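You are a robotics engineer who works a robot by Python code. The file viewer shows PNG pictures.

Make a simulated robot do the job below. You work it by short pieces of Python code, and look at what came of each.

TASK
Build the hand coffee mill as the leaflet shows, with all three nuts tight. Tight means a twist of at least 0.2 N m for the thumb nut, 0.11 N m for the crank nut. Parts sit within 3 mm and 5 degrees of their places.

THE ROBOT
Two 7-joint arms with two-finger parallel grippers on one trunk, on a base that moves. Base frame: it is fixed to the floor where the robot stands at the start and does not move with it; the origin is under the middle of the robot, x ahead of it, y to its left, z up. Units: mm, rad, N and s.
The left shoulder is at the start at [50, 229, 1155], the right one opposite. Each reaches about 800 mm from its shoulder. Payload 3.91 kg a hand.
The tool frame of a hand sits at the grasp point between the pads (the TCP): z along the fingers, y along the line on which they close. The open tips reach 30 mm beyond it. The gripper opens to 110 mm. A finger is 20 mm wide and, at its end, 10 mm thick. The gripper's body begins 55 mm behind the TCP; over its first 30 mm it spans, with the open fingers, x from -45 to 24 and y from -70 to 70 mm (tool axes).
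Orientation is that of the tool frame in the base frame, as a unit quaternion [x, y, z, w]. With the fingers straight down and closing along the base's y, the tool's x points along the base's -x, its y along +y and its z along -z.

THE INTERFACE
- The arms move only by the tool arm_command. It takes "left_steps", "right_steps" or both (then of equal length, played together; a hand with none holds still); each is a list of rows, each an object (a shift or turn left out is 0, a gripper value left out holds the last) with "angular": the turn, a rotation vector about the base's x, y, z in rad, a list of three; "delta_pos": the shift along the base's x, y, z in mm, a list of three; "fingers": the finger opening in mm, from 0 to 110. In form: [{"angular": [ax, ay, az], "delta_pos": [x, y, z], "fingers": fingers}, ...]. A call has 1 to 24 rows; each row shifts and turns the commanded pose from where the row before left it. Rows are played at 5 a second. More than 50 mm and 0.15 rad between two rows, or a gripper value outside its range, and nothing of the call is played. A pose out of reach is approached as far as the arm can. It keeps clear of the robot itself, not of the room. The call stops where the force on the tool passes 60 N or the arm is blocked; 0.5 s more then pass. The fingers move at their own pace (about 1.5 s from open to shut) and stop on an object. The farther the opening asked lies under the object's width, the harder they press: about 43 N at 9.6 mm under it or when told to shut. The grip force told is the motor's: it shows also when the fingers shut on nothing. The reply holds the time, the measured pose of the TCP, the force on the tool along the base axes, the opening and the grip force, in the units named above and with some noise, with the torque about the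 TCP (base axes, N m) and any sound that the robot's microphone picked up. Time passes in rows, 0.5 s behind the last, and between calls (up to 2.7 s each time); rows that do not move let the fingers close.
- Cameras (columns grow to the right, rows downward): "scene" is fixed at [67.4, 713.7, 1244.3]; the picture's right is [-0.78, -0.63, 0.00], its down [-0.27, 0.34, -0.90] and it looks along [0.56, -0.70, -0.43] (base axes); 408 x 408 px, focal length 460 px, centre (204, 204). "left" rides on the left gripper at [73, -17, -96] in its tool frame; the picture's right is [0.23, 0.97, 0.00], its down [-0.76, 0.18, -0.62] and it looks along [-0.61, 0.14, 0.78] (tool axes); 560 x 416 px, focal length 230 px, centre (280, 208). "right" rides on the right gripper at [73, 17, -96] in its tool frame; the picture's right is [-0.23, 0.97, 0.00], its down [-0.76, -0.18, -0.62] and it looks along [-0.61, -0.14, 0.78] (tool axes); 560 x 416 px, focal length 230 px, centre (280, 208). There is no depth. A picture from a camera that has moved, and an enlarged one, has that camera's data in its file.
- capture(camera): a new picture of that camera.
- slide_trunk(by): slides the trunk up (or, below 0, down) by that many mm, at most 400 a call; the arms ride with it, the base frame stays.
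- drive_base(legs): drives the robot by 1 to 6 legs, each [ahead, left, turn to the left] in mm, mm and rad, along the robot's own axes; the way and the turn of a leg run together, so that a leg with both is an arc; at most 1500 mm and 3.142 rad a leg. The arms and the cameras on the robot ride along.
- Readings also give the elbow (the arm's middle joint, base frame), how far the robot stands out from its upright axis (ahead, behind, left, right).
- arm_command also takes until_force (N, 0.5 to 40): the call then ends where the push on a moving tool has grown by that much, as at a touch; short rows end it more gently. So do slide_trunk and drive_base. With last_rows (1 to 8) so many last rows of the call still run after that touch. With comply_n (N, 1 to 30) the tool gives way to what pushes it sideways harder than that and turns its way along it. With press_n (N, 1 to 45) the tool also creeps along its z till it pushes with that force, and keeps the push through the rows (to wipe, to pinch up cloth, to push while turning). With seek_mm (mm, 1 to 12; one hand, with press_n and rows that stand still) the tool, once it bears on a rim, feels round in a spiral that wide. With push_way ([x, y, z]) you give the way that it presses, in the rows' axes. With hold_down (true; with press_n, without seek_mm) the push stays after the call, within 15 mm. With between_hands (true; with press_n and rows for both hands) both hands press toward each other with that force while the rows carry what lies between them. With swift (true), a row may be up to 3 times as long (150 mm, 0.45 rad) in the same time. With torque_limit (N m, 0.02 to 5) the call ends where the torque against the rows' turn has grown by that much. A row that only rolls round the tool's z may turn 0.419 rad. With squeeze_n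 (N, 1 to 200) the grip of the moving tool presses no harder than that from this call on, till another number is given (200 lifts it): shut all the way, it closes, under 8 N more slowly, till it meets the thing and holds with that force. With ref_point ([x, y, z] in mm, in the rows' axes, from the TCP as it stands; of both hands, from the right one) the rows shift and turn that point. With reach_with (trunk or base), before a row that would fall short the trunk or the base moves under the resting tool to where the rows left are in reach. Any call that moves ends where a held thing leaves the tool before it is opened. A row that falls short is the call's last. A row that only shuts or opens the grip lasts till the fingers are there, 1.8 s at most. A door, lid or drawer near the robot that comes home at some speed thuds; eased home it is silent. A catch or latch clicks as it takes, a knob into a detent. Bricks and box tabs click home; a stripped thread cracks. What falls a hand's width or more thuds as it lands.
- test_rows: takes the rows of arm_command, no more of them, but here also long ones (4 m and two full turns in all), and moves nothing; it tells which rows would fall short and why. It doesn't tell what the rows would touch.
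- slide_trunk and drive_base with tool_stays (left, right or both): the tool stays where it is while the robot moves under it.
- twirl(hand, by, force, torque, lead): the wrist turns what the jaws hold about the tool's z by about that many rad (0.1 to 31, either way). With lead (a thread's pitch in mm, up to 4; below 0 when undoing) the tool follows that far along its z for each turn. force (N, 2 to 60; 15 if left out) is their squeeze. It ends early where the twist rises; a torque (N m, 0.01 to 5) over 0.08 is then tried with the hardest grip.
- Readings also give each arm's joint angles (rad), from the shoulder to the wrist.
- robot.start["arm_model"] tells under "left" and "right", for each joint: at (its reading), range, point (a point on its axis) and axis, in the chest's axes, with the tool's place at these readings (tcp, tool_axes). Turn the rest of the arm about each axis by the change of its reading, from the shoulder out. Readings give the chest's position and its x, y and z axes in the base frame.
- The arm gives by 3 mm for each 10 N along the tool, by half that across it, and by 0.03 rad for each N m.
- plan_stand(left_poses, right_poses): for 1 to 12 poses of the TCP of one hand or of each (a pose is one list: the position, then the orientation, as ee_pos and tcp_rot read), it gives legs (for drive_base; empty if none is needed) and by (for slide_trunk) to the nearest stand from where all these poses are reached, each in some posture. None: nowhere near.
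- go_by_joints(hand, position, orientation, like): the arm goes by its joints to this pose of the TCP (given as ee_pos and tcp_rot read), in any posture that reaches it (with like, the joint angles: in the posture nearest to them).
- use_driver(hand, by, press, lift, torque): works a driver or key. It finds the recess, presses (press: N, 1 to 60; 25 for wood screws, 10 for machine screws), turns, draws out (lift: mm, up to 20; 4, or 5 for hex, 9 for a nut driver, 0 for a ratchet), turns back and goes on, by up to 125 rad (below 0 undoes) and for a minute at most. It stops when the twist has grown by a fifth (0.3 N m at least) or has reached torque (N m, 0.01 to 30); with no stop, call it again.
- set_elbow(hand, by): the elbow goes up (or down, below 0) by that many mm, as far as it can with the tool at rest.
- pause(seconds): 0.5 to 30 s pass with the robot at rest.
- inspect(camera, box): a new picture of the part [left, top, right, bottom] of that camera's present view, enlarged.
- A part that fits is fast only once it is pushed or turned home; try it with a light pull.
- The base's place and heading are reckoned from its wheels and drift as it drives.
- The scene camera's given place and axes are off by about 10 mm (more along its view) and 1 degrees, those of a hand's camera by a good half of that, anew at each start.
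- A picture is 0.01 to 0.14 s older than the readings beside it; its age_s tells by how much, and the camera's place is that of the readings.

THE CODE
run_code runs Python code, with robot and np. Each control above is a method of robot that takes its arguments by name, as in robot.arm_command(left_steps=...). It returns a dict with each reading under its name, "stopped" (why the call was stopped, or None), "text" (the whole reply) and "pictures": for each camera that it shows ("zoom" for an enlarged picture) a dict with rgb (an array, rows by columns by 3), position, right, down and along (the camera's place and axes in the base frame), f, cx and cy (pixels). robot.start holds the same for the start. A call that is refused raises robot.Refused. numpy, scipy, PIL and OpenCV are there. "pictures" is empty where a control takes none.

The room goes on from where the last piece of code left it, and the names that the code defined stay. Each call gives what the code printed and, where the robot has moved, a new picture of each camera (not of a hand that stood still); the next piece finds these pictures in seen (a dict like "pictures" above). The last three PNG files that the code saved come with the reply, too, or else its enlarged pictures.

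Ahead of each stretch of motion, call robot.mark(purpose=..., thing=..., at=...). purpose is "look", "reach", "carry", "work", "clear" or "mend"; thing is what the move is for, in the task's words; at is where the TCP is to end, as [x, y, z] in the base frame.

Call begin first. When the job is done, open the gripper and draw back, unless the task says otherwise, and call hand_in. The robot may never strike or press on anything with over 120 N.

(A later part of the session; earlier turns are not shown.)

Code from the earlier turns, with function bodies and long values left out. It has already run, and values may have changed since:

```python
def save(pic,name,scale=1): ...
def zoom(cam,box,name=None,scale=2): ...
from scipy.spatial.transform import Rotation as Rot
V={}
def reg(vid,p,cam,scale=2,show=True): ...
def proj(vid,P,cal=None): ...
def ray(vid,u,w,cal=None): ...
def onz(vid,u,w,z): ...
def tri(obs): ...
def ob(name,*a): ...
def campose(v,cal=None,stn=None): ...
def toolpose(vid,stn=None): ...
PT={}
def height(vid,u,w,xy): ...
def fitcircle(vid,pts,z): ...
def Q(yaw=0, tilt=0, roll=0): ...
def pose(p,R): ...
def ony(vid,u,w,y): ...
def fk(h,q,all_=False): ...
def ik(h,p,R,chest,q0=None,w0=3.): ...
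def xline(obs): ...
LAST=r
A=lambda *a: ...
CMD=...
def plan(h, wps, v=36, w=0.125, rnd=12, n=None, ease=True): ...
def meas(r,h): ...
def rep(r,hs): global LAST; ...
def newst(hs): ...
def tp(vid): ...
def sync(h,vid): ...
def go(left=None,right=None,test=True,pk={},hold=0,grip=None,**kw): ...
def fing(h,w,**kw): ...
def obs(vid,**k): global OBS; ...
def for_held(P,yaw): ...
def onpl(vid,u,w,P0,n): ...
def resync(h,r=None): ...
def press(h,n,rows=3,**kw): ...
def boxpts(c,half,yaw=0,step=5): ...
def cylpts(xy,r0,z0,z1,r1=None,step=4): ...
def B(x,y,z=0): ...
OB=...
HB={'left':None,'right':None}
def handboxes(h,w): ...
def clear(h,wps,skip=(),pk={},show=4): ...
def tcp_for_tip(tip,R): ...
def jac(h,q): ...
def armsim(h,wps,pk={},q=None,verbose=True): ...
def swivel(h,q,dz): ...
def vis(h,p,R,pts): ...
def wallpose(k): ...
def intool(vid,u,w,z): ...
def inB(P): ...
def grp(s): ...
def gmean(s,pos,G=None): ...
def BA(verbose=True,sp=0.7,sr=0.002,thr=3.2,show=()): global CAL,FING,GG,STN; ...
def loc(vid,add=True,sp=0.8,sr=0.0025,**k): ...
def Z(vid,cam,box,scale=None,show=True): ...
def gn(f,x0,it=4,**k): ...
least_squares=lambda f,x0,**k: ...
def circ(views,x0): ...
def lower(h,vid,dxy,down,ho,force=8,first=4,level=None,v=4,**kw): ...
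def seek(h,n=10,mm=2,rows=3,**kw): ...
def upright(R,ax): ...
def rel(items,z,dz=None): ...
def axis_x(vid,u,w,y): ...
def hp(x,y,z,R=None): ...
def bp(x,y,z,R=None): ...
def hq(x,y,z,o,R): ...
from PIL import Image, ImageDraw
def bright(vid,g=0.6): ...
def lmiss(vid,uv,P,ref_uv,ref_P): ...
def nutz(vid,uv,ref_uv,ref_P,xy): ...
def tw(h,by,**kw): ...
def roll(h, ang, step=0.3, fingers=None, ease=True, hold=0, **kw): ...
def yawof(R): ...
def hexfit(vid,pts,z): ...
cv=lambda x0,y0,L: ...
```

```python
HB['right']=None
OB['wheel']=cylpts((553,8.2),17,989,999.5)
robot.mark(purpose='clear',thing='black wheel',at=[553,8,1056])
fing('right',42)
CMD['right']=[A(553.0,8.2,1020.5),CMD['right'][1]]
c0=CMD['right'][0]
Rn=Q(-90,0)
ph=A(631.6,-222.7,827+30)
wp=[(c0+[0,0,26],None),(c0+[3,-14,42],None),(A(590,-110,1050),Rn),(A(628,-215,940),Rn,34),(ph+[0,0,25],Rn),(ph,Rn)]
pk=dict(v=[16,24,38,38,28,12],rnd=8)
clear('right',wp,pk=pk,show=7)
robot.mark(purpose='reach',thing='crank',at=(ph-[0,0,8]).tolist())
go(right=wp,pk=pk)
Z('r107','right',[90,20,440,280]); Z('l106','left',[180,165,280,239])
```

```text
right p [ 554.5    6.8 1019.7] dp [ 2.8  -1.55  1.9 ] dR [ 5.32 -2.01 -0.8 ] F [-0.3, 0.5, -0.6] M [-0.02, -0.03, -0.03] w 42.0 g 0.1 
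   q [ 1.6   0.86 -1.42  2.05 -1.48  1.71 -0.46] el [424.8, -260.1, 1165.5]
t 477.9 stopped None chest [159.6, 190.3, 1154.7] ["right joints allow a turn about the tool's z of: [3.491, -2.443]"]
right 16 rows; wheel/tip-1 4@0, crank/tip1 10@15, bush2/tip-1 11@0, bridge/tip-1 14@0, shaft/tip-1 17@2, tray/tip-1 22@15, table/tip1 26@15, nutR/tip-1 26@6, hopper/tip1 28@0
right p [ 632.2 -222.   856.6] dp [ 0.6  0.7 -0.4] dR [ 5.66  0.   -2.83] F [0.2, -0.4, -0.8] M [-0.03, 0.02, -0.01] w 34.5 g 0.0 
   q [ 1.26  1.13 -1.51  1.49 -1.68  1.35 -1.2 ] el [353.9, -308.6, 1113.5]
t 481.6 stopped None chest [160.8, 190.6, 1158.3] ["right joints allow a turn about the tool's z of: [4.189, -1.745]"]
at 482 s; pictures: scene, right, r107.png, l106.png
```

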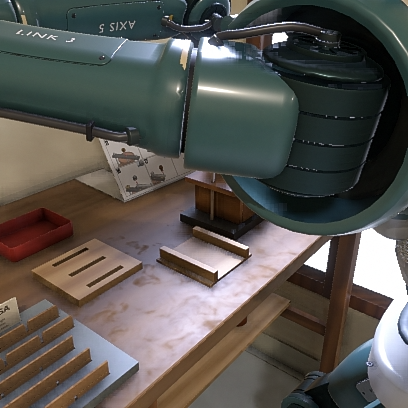

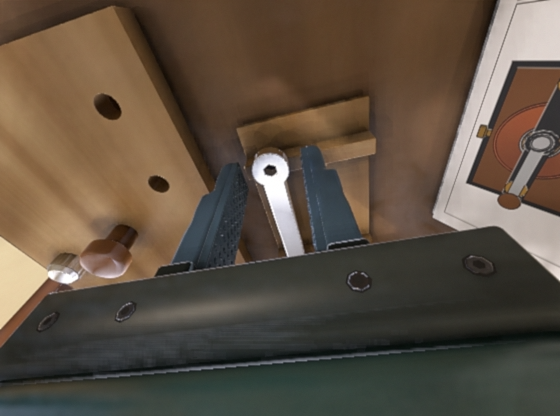

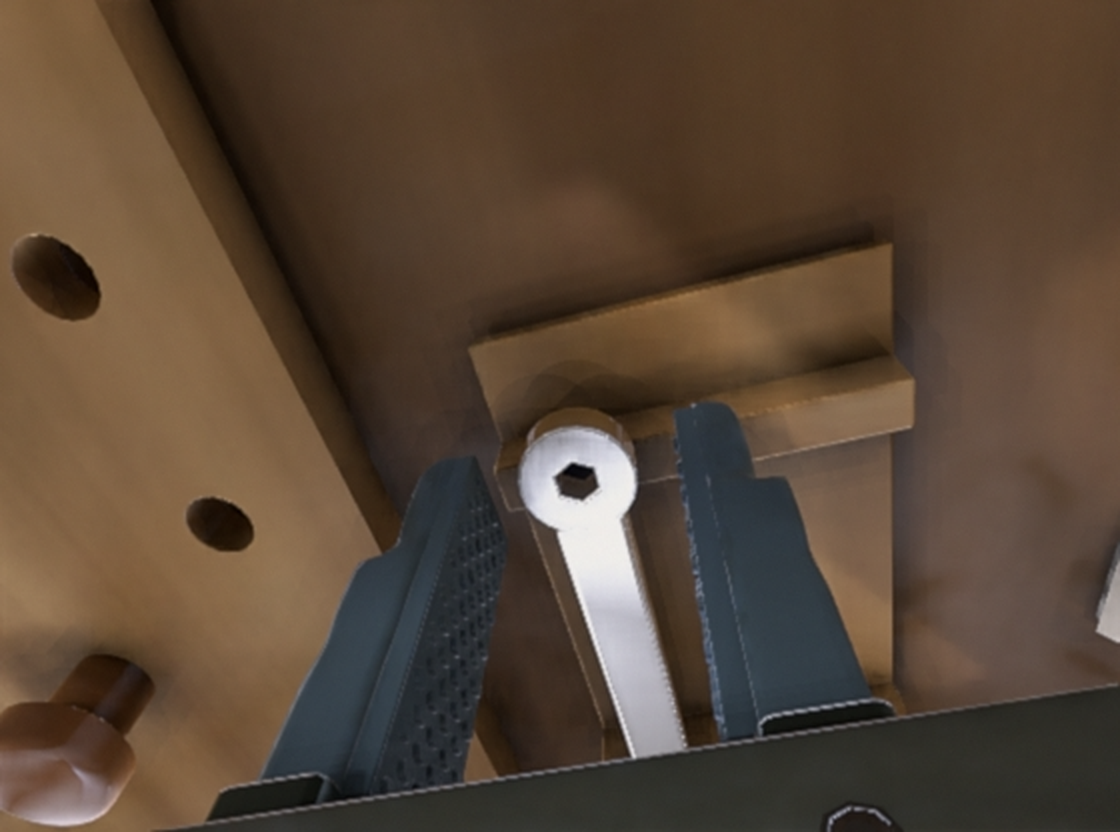

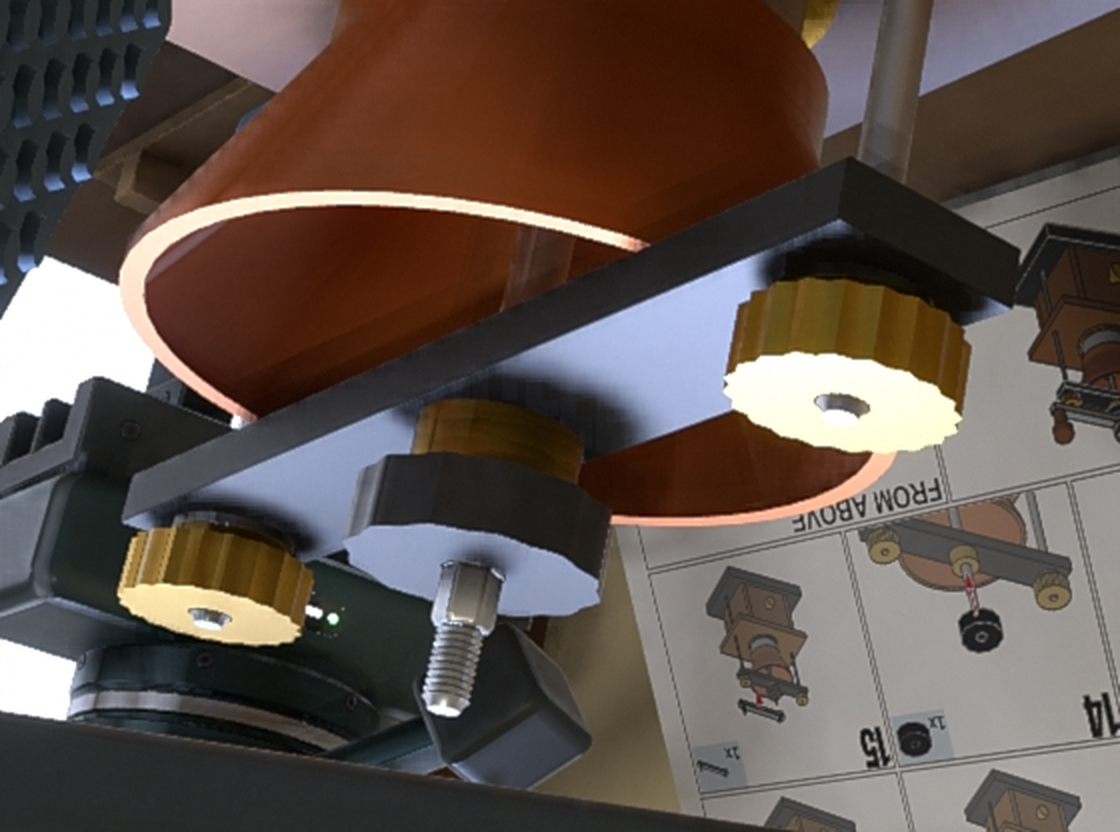

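```python
loc('r107',crankH=(577,481),holeA=(56,277),holeB=(220,524))
p,R=tp('r107'); nt=onz('r107',577,481,825.9); print('tip',p+R.apply([0,0,30]),'hub',nt,'in tool',R.inv().apply(nt-p), R.apply([0,0,1]))
print('ridge',[onz('r107',*uv,817.5) for uv in [(496,469),(509,511),(913,379),(912,427)]])
sync('right','r107'); c0=CMD['right'][0]
tgt=A(nt[0]+0.3,nt[1],819.2+30); print(tgt-c0)
go(right=[(tgt,Q(-90,0),29)],pk=dict(v=4),grip=8,squeeze_n=200)
Z('r108','right',[90,20,440,280])
```

```text
loc [ 0.04 -1.21 -0.24] [-1.46  0.01  1.79] res {}
 tool [ 633.33 -223.06  856.09] vs cmd [ 1.73 -0.36 -0.91] [ 2.58  1.26 -0.55]
tip [ 633.29 -222.98  826.09] hub [ 631.67 -222.73  825.9 ] in tool [ 0.25 -1.62 30.19] [-0.  0. -1.]
ridge [array([ 615.53, -221.  ,  817.5 ]), array([ 615.05, -230.61,  817.5 ]), array([ 694.02, -220.98,  817.5 ]), array([ 694.03, -230.44,  817.5 ])]
sync [ 1.73 -0.36 -0.91] [ 2.58  1.26 -0.55]
[-1.36  0.32 -6.89]
right p [ 630.5 -222.1  848.1] dp [-1.47  0.63 -1.1 ] dR [-2.83 -2.83 -0.  ] F [-0.1, 1.1, 0.4] M [-0.08, -0.02, -0.03] w 19.1 g 43.3 
   q [ 1.25  1.13 -1.51  1.5  -1.7   1.33 -1.19] el [353.0, -312.3, 1111.4]
t 482.9 stopped None chest [160.8, 190.6, 1158.3] ["right joints allow a turn about the tool's z of: [4.189, -1.745]"]
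at 483 s; pictures: scene, right, r108.png
```

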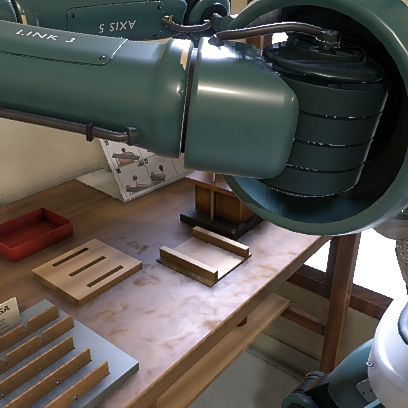

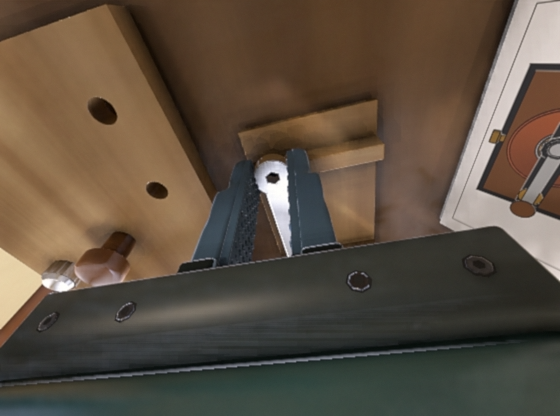

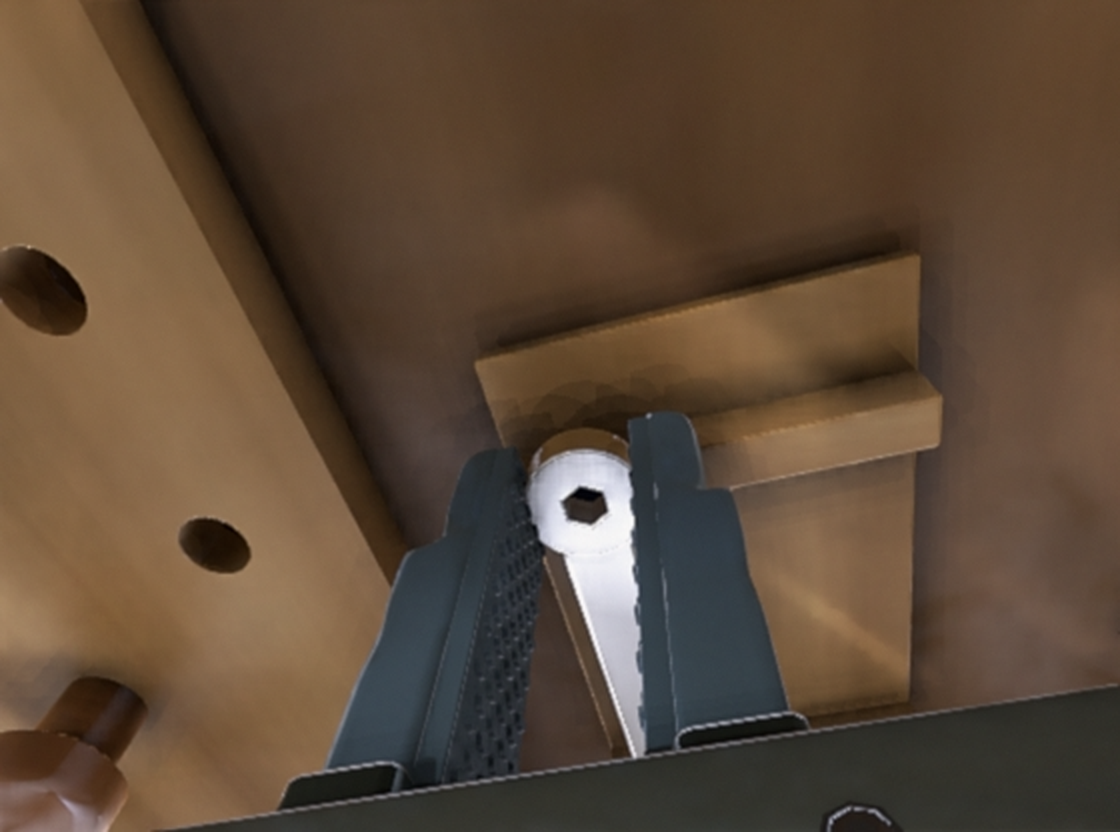

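```python
loc('r108',holeA=(42,290),holeB=(215,545))
p,R=tp('r108'); co=R.inv().apply(onz('r108',586,506,825.9)-p); print(co)
e=[onz('r108',*uv,825.3) for uv in [(566,557),(633,757)]]; caz=np.degrees(np.arctan2(*(e[1]-e[0])[[1,0]])); print('arm az',caz,e)
sync('right','r108'); Rr=CMD['right'][1]; cax=Rr.inv().apply([0,0,1.]); Rt=Rot.from_euler('z',0.5,degrees=True)*Rr
OB.pop('crank',None)
HB['right']=(co+[-47,0,-3],A(58,11,12),Rot.identity(),20)
c0=CMD['right'][0]; SH=A(553.1,8.2,1018.7)
BIAS=A(0,-0.5,0)
wp=[(c0+[0,0,22],Rr),(c0+[-6,10,120],Rt),(hq(600,-100,1035,co,Rt),Rt),(hq(SH[0]+1,SH[1]-6,1050,co,Rt)+BIAS,Rt),(hq(SH[0],SH[1],1040,co,Rt)+BIAS,Rt),(hq(SH[0],SH[1],1031,co,Rt)+BIAS,Rt)]
pk=dict(v=[12,32,34,28,10,6],rnd=6)
clear('right',wp,pk=pk,show=7)
robot.mark(purpose='carry',thing='crank',at=hq(SH[0],SH[1],1008,co,Rt).tolist())
go(right=wp,pk=pk,hold=2)
Z('r109','right',[90,0,440,260]); Z('r110','right',[225,125,335,262]); Z('l107','left',[180,195,250,247])
```

```text
loc [-0.25 -0.8   0.32] [-0.64  0.6   1.21] res {}
 tool [ 630.93 -222.18  848.71] vs cmd [-1.04  0.56 -0.49] [-4.6  -2.32  1.64]
[-1.05 -0.06 22.82]
arm az -89.69932691113763 [array([ 624.48, -233.52,  825.3 ]), array([ 624.79, -292.59,  825.3 ])]
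sync [-1.04  0.56 -0.49] [-4.6  -2.32  1.64]
right 18 rows; shaft/held 3@17, table/held 17@0, wheel/held 23@17, tray/tip-1 26@0, nutR/held 28@17, rodR/held 28@17, bush2/held 33@17, bridge/held 42@17, hopper/held 50@17
right p [ 551.5    7.2 1054.6] dp [-1.59 -1.66  0.79] dR [ 4.59 -0.47 -1.88] F [-0.3, -0.6, -1.2] M [0.08, 0.04, -0.02] w 19.1 g 43.2 
   q [ 1.67  0.85 -1.38  2.03 -1.4   1.77 -0.38] el [427.3, -260.7, 1181.4]
t 487.0 stopped None chest [159.5, 190.5, 1154.3] ["right joints allow a turn about the tool's z of: [3.316, -2.618]"]
at 487 s; pictures: scene, right, r109.png, r110.png, l107.png
```

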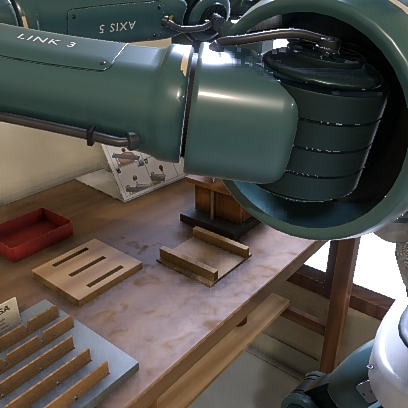

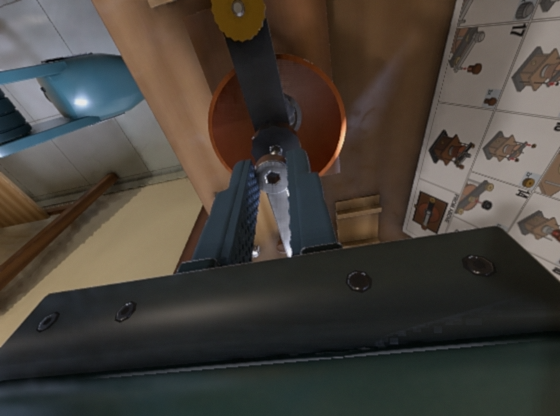

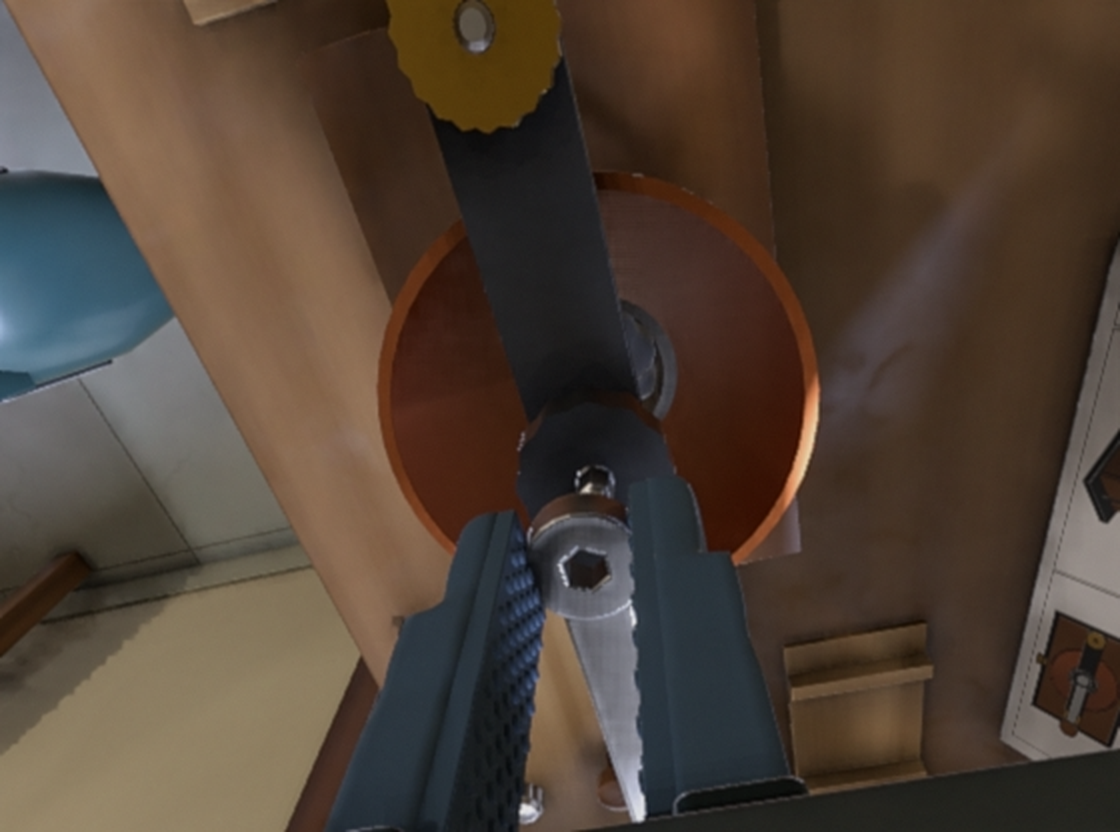

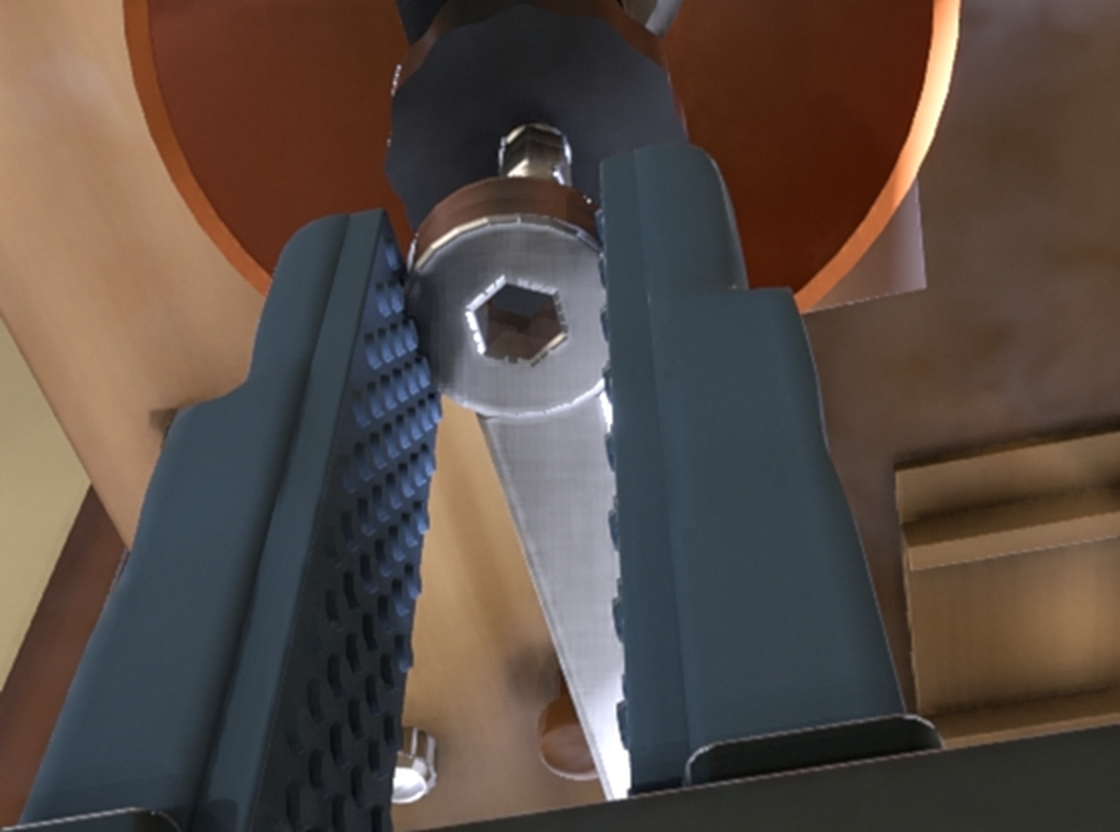

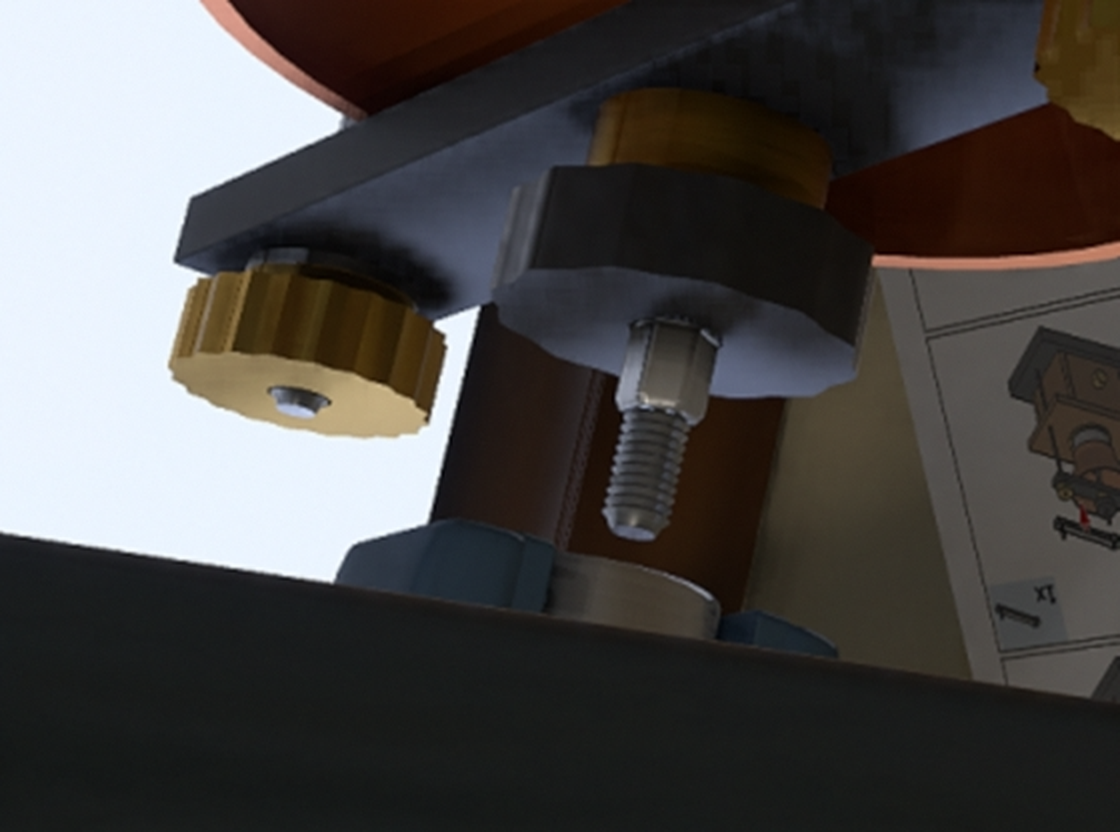

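```python
loc('r109',rodLtop=(473,25),uFL=(302,57),uBR=(801,551))
p,R=tp('r109'); ct=p+R.apply(co); print('hub top',ct,R.apply(cax))
print('shaft at wheel',fitcircle('r110',[(498,155),(505,137),(520,125),(535,122),(552,126),(566,138),(572,155)],999.6))
off=proj('l107',PT['rodRtop'])-[295,409]
print('shaft tip left',onz('l107',*(np.array([635,533])+off),1018.7))
a=np.linspace(0,6.28,200)
ring=np.c_[ct[0]+11.1*np.cos(a),ct[1]+11.1*np.sin(a),np.full(200,ct[2]-8.3)]
q=proj('l107',ring)-off; print('right extreme',q[q[:,0].argmax()],'obs 720,613; top at u=600',q[(np.abs(q[:,0]-600)<4)],'obs 555')
e=[onz('r110',*uv,ct[2]-0.6) for uv in [(478,414),(609,799)]]; print('arm az',np.degrees(np.arctan2(*(e[1]-e[0])[[1,0]])))
```

```text
loc [0.67 0.56 0.64] [1.81 1.02 2.54] res {'uFL': [-2.7, 0.7]}
 tool [ 551.81    7.41 1055.56] vs cmd [-1.28 -1.45  1.75] [3.8  0.15 1.68]
hub top [ 551.82    6.34 1032.74] [ 0. -0.  1.]
shaft at wheel (array([553.27,   7.4 ]), np.float64(4.107731124821388), np.float64(0.03667243337132042))
shaft tip left [ 553.52    8.98 1018.7 ]
right extreme [714.72 613.02] obs 720,613; top at u=600 [[603.62 563.81]
 [599.54 563.01]
 [596.51 623.56]
 [600.36 624.14]] obs 555
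arm az -88.83040518398198
at 487 s; pictures: none, as the robot has not moved
```

```python
sync('right','r109'); c,R_=CMD['right']; z0=LAST['right_ee_pos'][2]
lev=upright(R_,cax)
r=go(right=[(c+[1.55,1.45,-2.5],lev),(c+[1.55,1.45,-13.5],None)],pk=dict(v=[1.3,2.2],rnd=0),until_force=4)
print('sank',z0-r['right_ee_pos'][2])
if r['stopped']: resync('right')
Z('r111','right',[240,150,310,202]); Z('l108','left',[195,200,250,241])
```

```text
sync [-1.28 -1.45  1.75] [3.8  0.15 1.68]
right p [ 553.5    9.1 1038.9] dp [ 0.14  0.24 -3.16] dR [ 4.59 -0.47 -3.56] F [0.1, -0.2, -0.2] M [0.05, 0.02, 0.0] w 19.1 g 43.1 
   q [ 1.64  0.85 -1.4   2.03 -1.43  1.75 -0.38] el [426.2, -258.2, 1172.6]
t 489.4 stopped None chest [159.5, 190.5, 1154.3] ["right joints allow a turn about the tool's z of: [3.316, -2.618]"]
sank 15.699999999999818
at 489 s; pictures: scene, right, r111.png, l108.png
```

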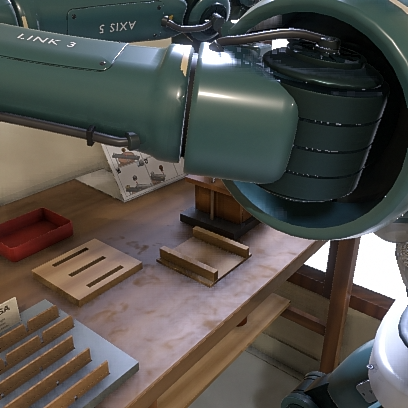

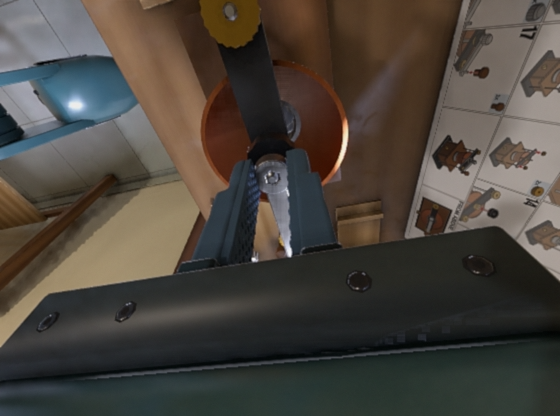

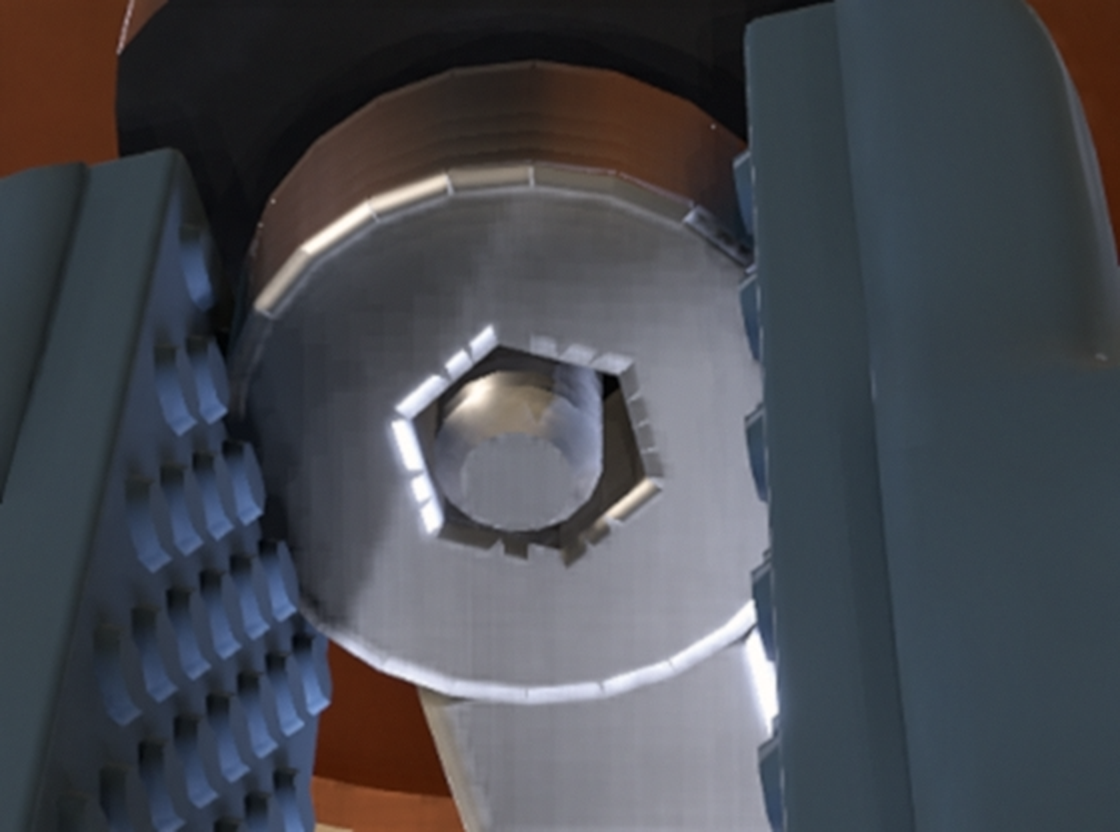

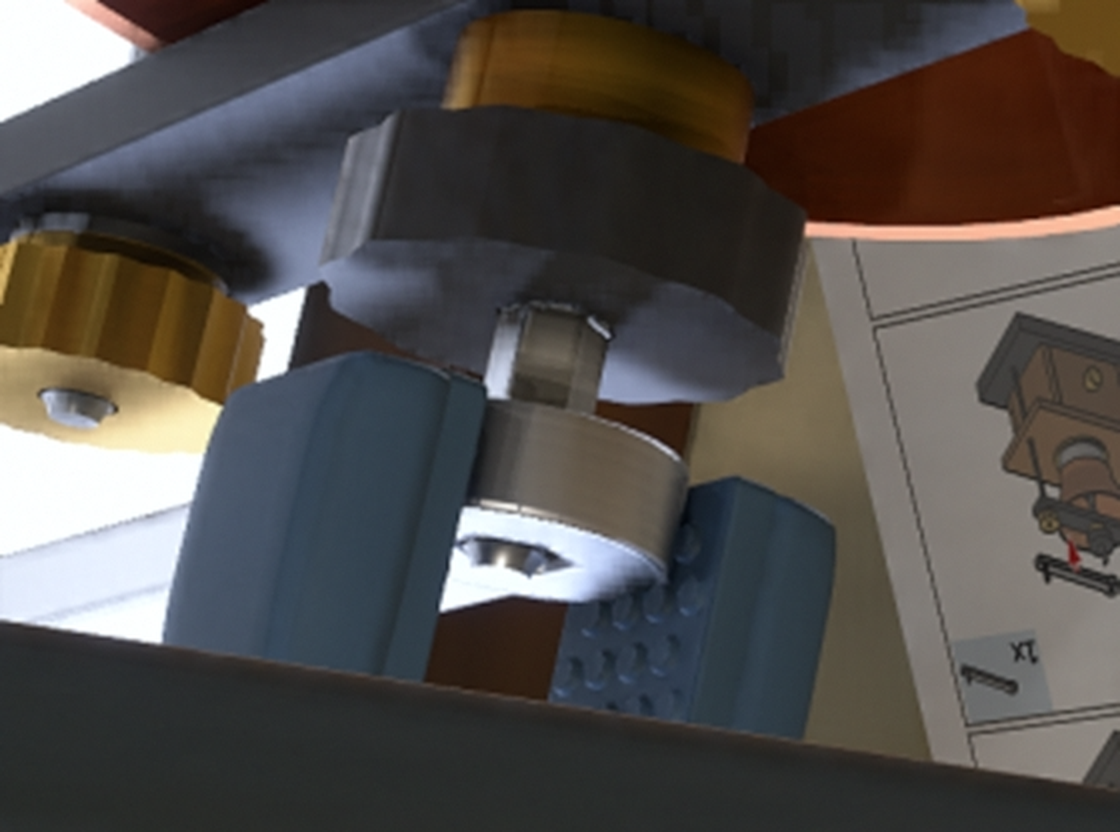

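```python
d=rel([('r111',(517,482),(528,446)),('l108',(501,577),(514,555))],1018.7)
hexfit('r111',[(497,345),(618,375),(645,478),(562,548),(442,522),(412,418),(497,345)],1017.2)
```

```text
rel [ 0.44  0.33 -1.74] res [ 0.04 -0.05 -0.13  0.03] targets [array([ 553.18,    7.67, 1018.7 ]), array([ 555.65,    4.61, 1018.7 ])]
r111 c [553.65   8.01] r 4.29 corner az [  91.    30.5  -28.9  -87.4 -149.1  149.9   91. ] edge az mod60 [31.4 30.1 31.7 32.8 29.3 30.8] [4.34 4.27 4.17 4.42 4.37 4.2 ]
at 489 s; pictures: none, as the robot has not moved
```

```python
c,R_=CMD['right']; z0=LAST['right_ee_pos'][2]
r=go(right=[(c+[-0.3,-0.2,-0.6],None),(c+[-0.3,-0.2,-13],None)],pk=dict(v=[0.6,1.8],rnd=0),until_force=9)
print('sank',z0-r['right_ee_pos'][2])
if r['stopped']: resync('right')
Z('r112','right',[240,150,310,212]); Z('l109','left',[180,195,250,247])
```

```text
right p [ 554.9    8.4 1039. ] dp [ 1.84 -0.26  9.94] dR [ 4.59 -0.47 -3.56] F [-0.2, 0.7, 0.3] M [0.01, 0.0, 0.03] w 19.1 g 43.1 
   q [ 1.64  0.85 -1.4   2.03 -1.44  1.75 -0.38] el [426.7, -258.6, 1172.1]
t 491.2 stopped stopped in row 6 (right hand): the force on the tool changed by as much as was asked; the commanded pose now lies on the row's line, as far along as the tool got chest [159.4, 190.5, 1154.2] ["right joints allow a turn about the tool's z of: [3.316, -2.618]", "stopped in row 6 (right hand): the force on the tool changed by as much as was asked; the commanded pose now lies on the row's line, as far along as the tool got"]
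sank -0.09999999999990905
at 491 s; pictures: scene, r112.png, l109.png
```

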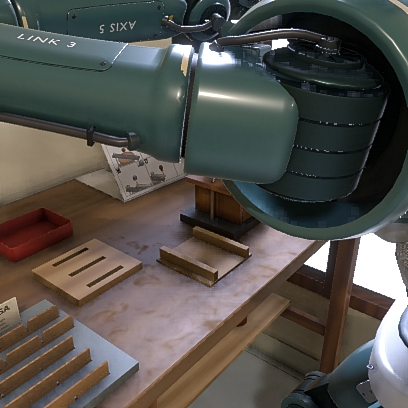

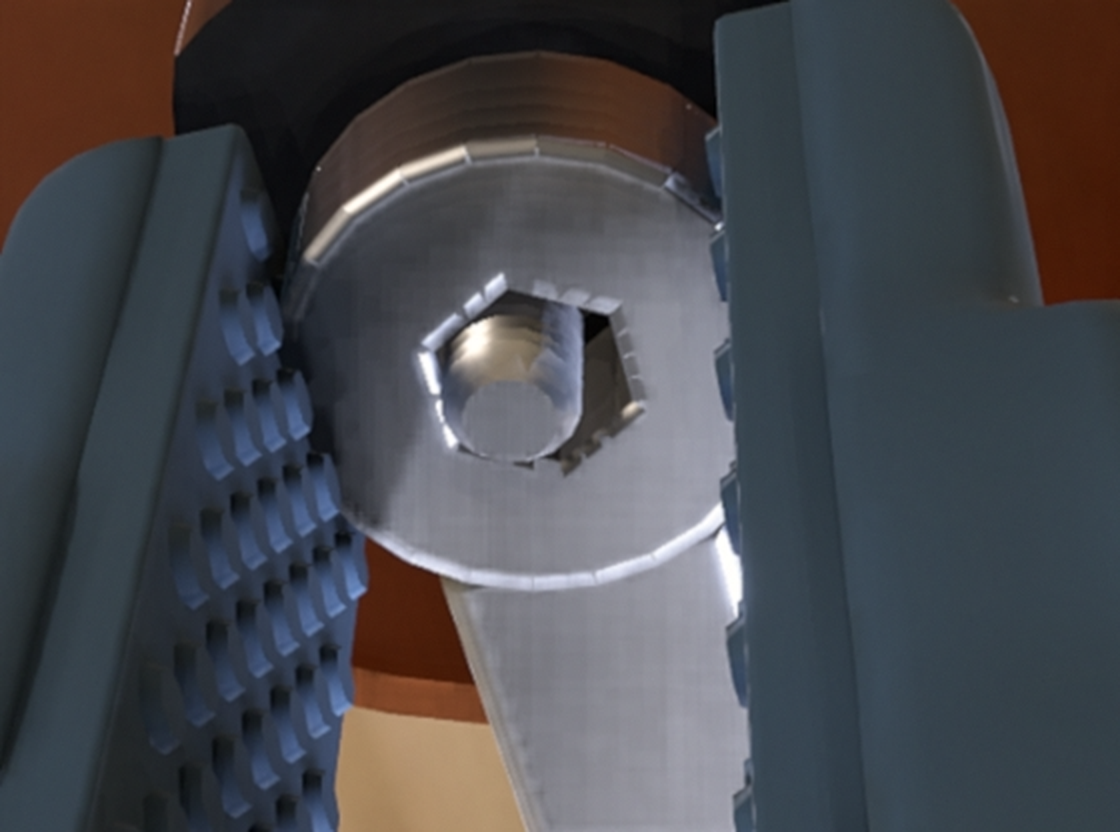

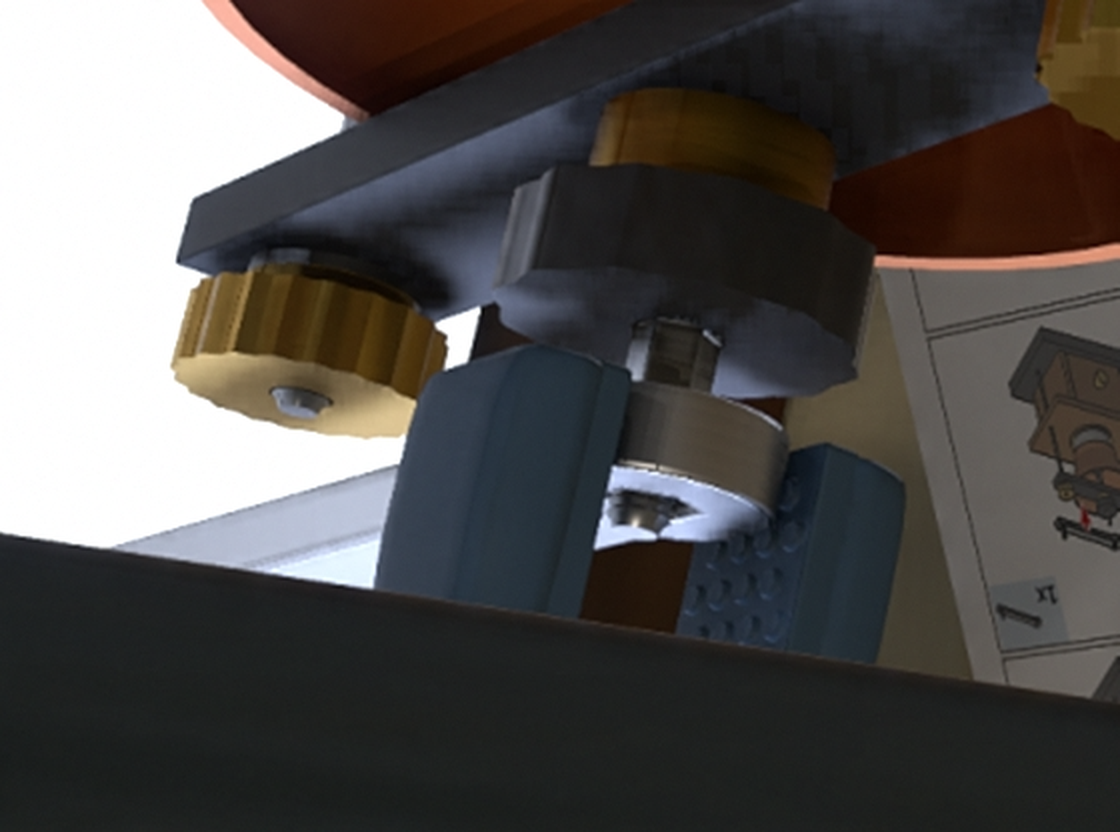

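```python
d=rel([('r112',(508,420),(533,374)),('l109',(638,533),(654,512))],1018.7)
```

```text
rel [ 1.11  0.52 -2.34] res [-0.81  1.14  2.84 -0.77] targets [array([ 552.84,    8.24, 1018.7 ]), array([ 555.42,    5.54, 1018.7 ])]
at 491 s; pictures: none, as the robot has not moved
```

```python
z0=LAST['right_ee_pos'][2]
rows=[{'delta_pos':[-0.25,-0.09,0]}]*5+[{'delta_pos':[0,0,0]}]*7
r=robot.arm_command(right_steps=rows,press_n=6); newst(['right']); rep(r,['right']); resync('right'); print('sank',z0-r['right_ee_pos'][2])
Z('r113','right',[240,150,310,212]); Z('l110','left',[180,195,250,247])
```

```text
right p [ 553.     8.6 1038.5] dp [-1.9  0.2 -0.5] dR [ 6.02 -1.87 -3.56] F [0.5, -0.5, 4.8] M [0.03, 0.04, -0.01] w 19.1 g 42.7 
   q [ 1.64  0.85 -1.4   2.04 -1.44  1.75 -0.38] el [426.7, -258.6, 1172.1]
t 493.7 stopped None chest [159.2, 190.6, 1154.3] ["right joints allow a turn about the tool's z of: [3.316, -2.618]"]
sank 0.5
at 494 s; pictures: scene, r113.png, l110.png
```

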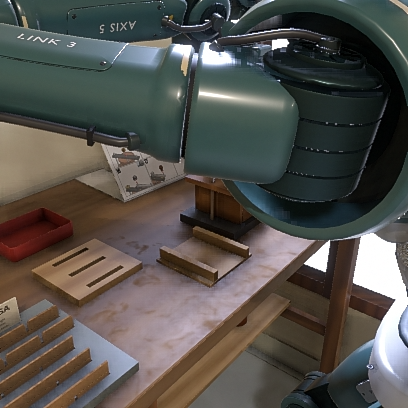

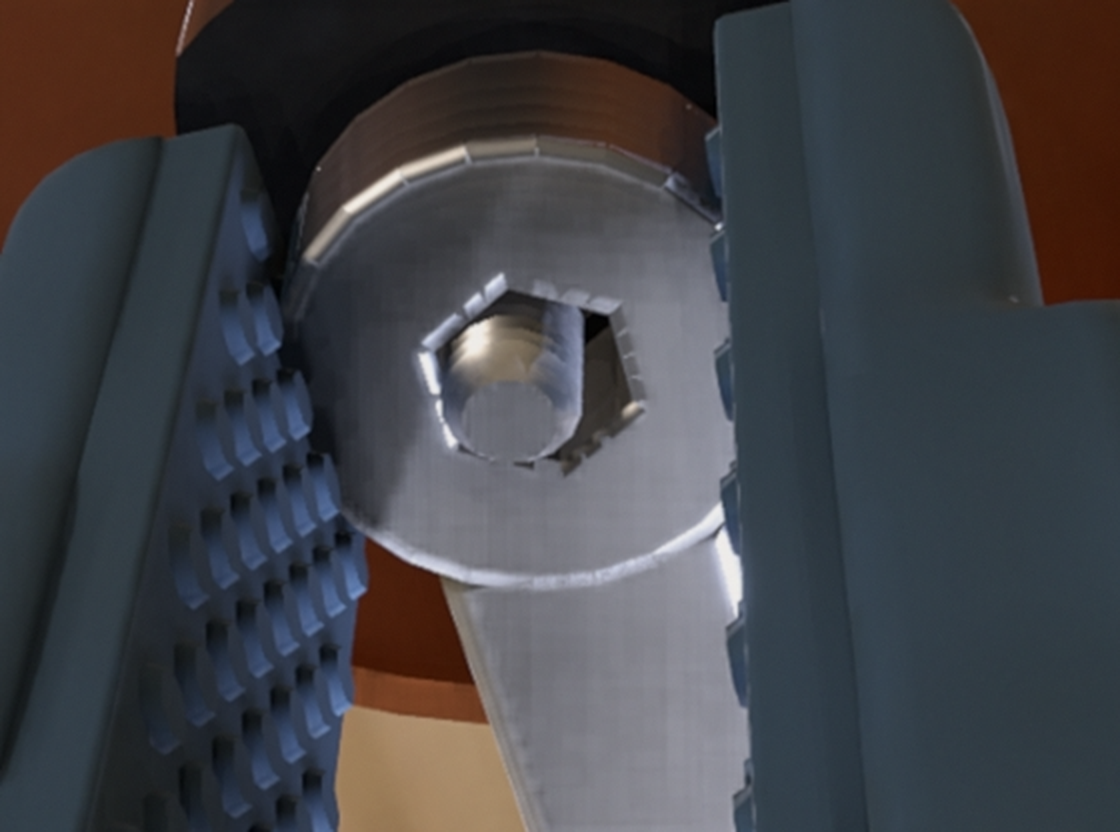

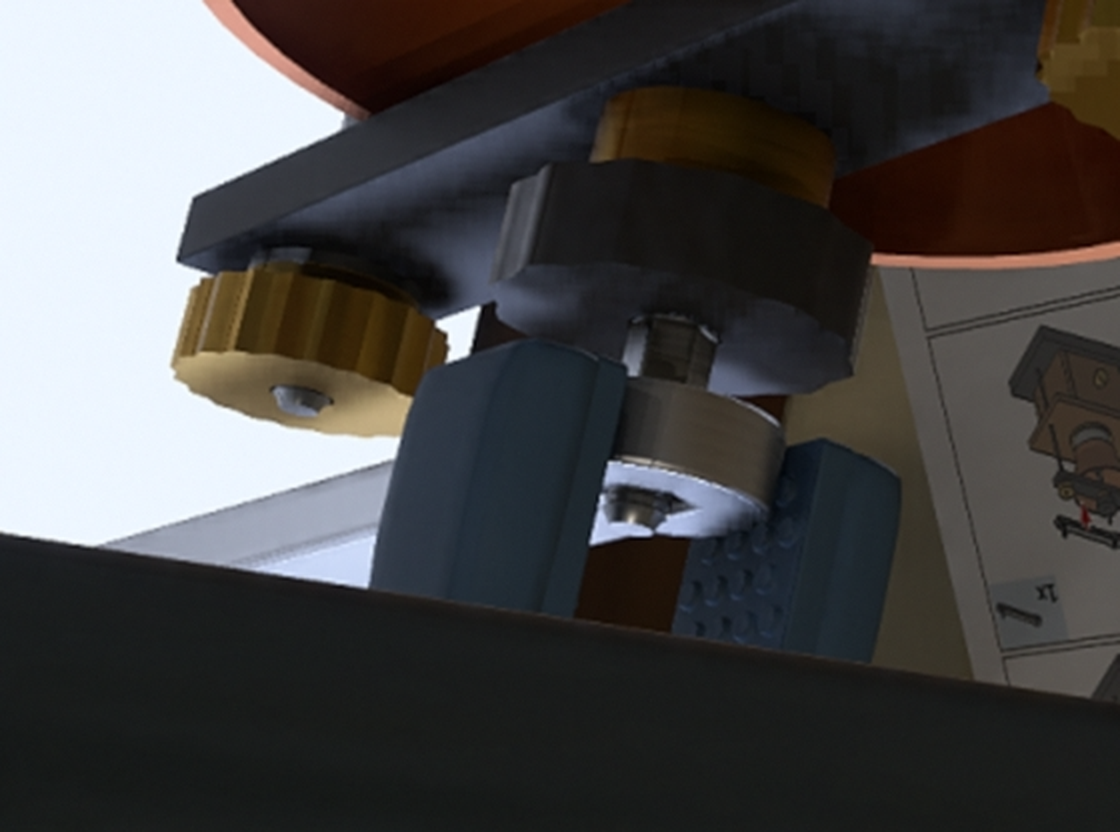

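```python
c,R_=CMD['right']
go(right=[(c+[0,0,2.6],None),(c+[-0.8,-0.3,2.6],None),(c+[-0.8,-0.3,2.0],None)],pk=dict(v=[1.3,0.6,0.6],rnd=0))
Z('r114','right',[240,150,310,212]); Z('l111','left',[195,200,250,241])
```

```text
right p [ 550.9    8.8 1037.1] dp [-1.3  0.5 -3.4] dR [ 4.59 -0.47 -3.56] F [0.6, 0.0, -1.3] M [0.05, 0.01, 0.0] w 19.1 g 42.6 
   q [ 1.64  0.85 -1.4   2.04 -1.44  1.75 -0.38] el [426.6, -261.2, 1169.6]
t 495.3 stopped None chest [159.5, 190.4, 1154.3] ["right joints allow a turn about the tool's z of: [3.316, -2.618]"]
at 495 s; pictures: scene, r114.png, l111.png
```

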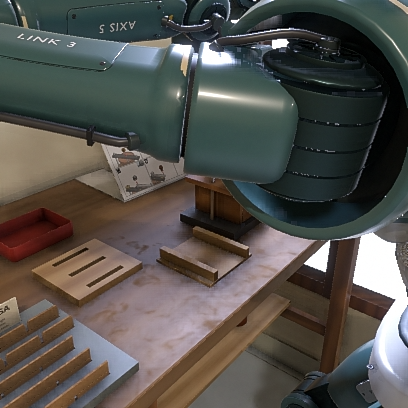

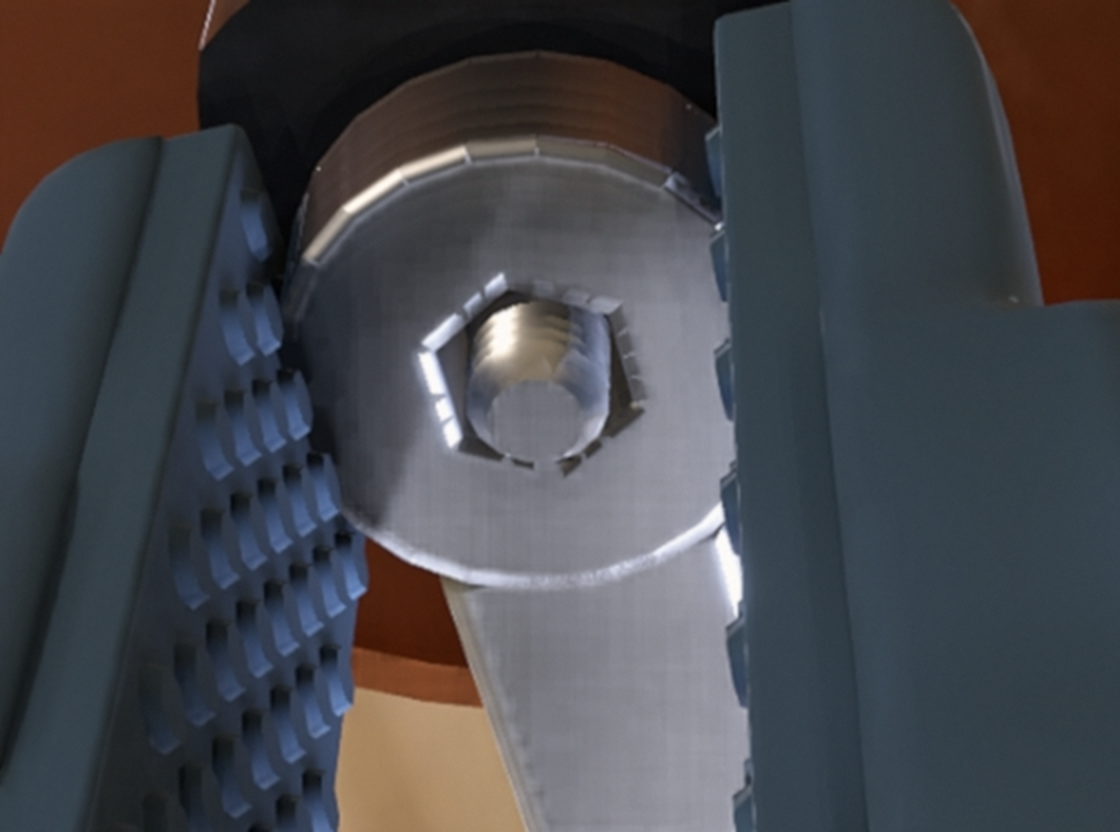

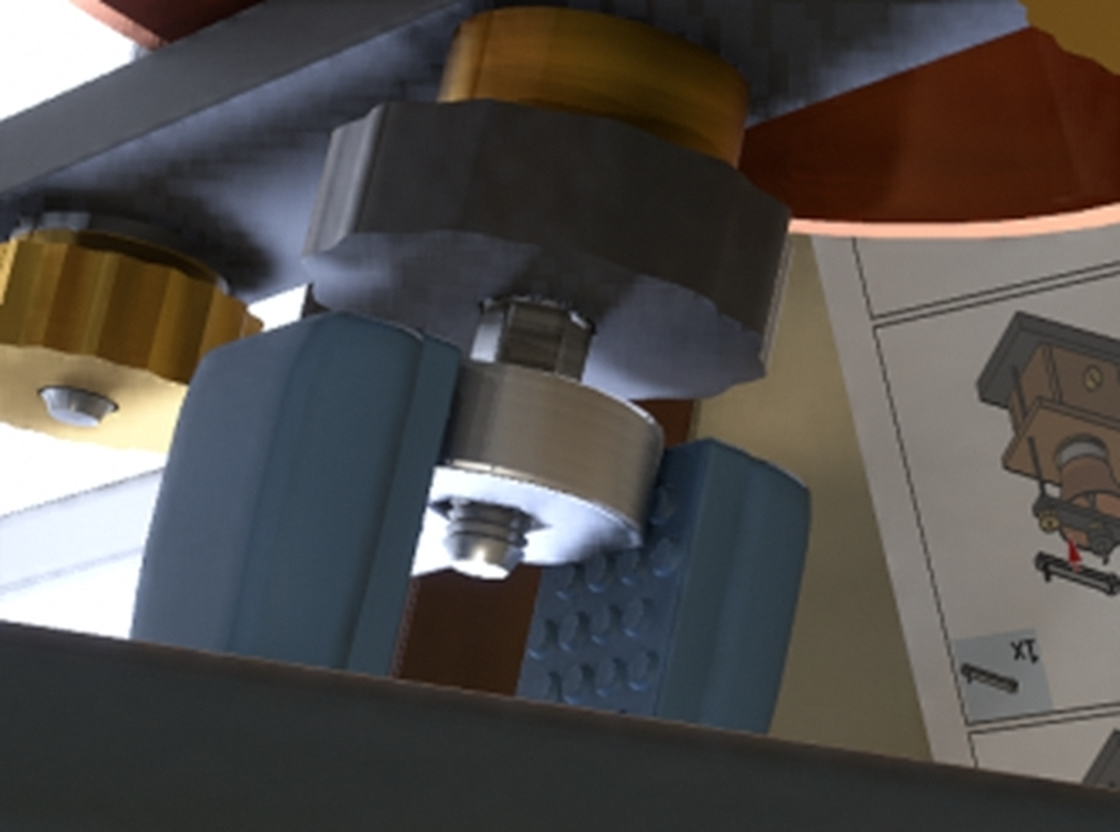

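```python
z0=LAST['right_ee_pos'][2]
rows=[{'delta_pos':[0.2,0,-0.8]}]*4+[{'delta_pos':[0,0,0]}]*5
r=robot.arm_command(right_steps=rows,press_n=10); newst(['right']); rep(r,['right']); resync('right'); print('sank',z0-r['right_ee_pos'][2])
Z('r115','right',[240,150,310,212]); Z('l112','left',[180,195,250,247])
```

```text
right p [ 552.8    8.3 1029.6] dp [  0.6   0.  -10.9] dR [ 4.61 -3.29 -3.56] F [0.5, -0.3, 8.9] M [0.08, 0.0, 0.03] w 19.1 g 42.8 
   q [ 1.62  0.86 -1.41  2.05 -1.46  1.73 -0.38] el [425.5, -262.2, 1168.5]
t 497.3 stopped None chest [159.0, 190.7, 1154.3] ["right joints allow a turn about the tool's z of: [3.316, -2.618]"]
sank 7.5
at 497 s; pictures: scene, right, r115.png, l112.png
```

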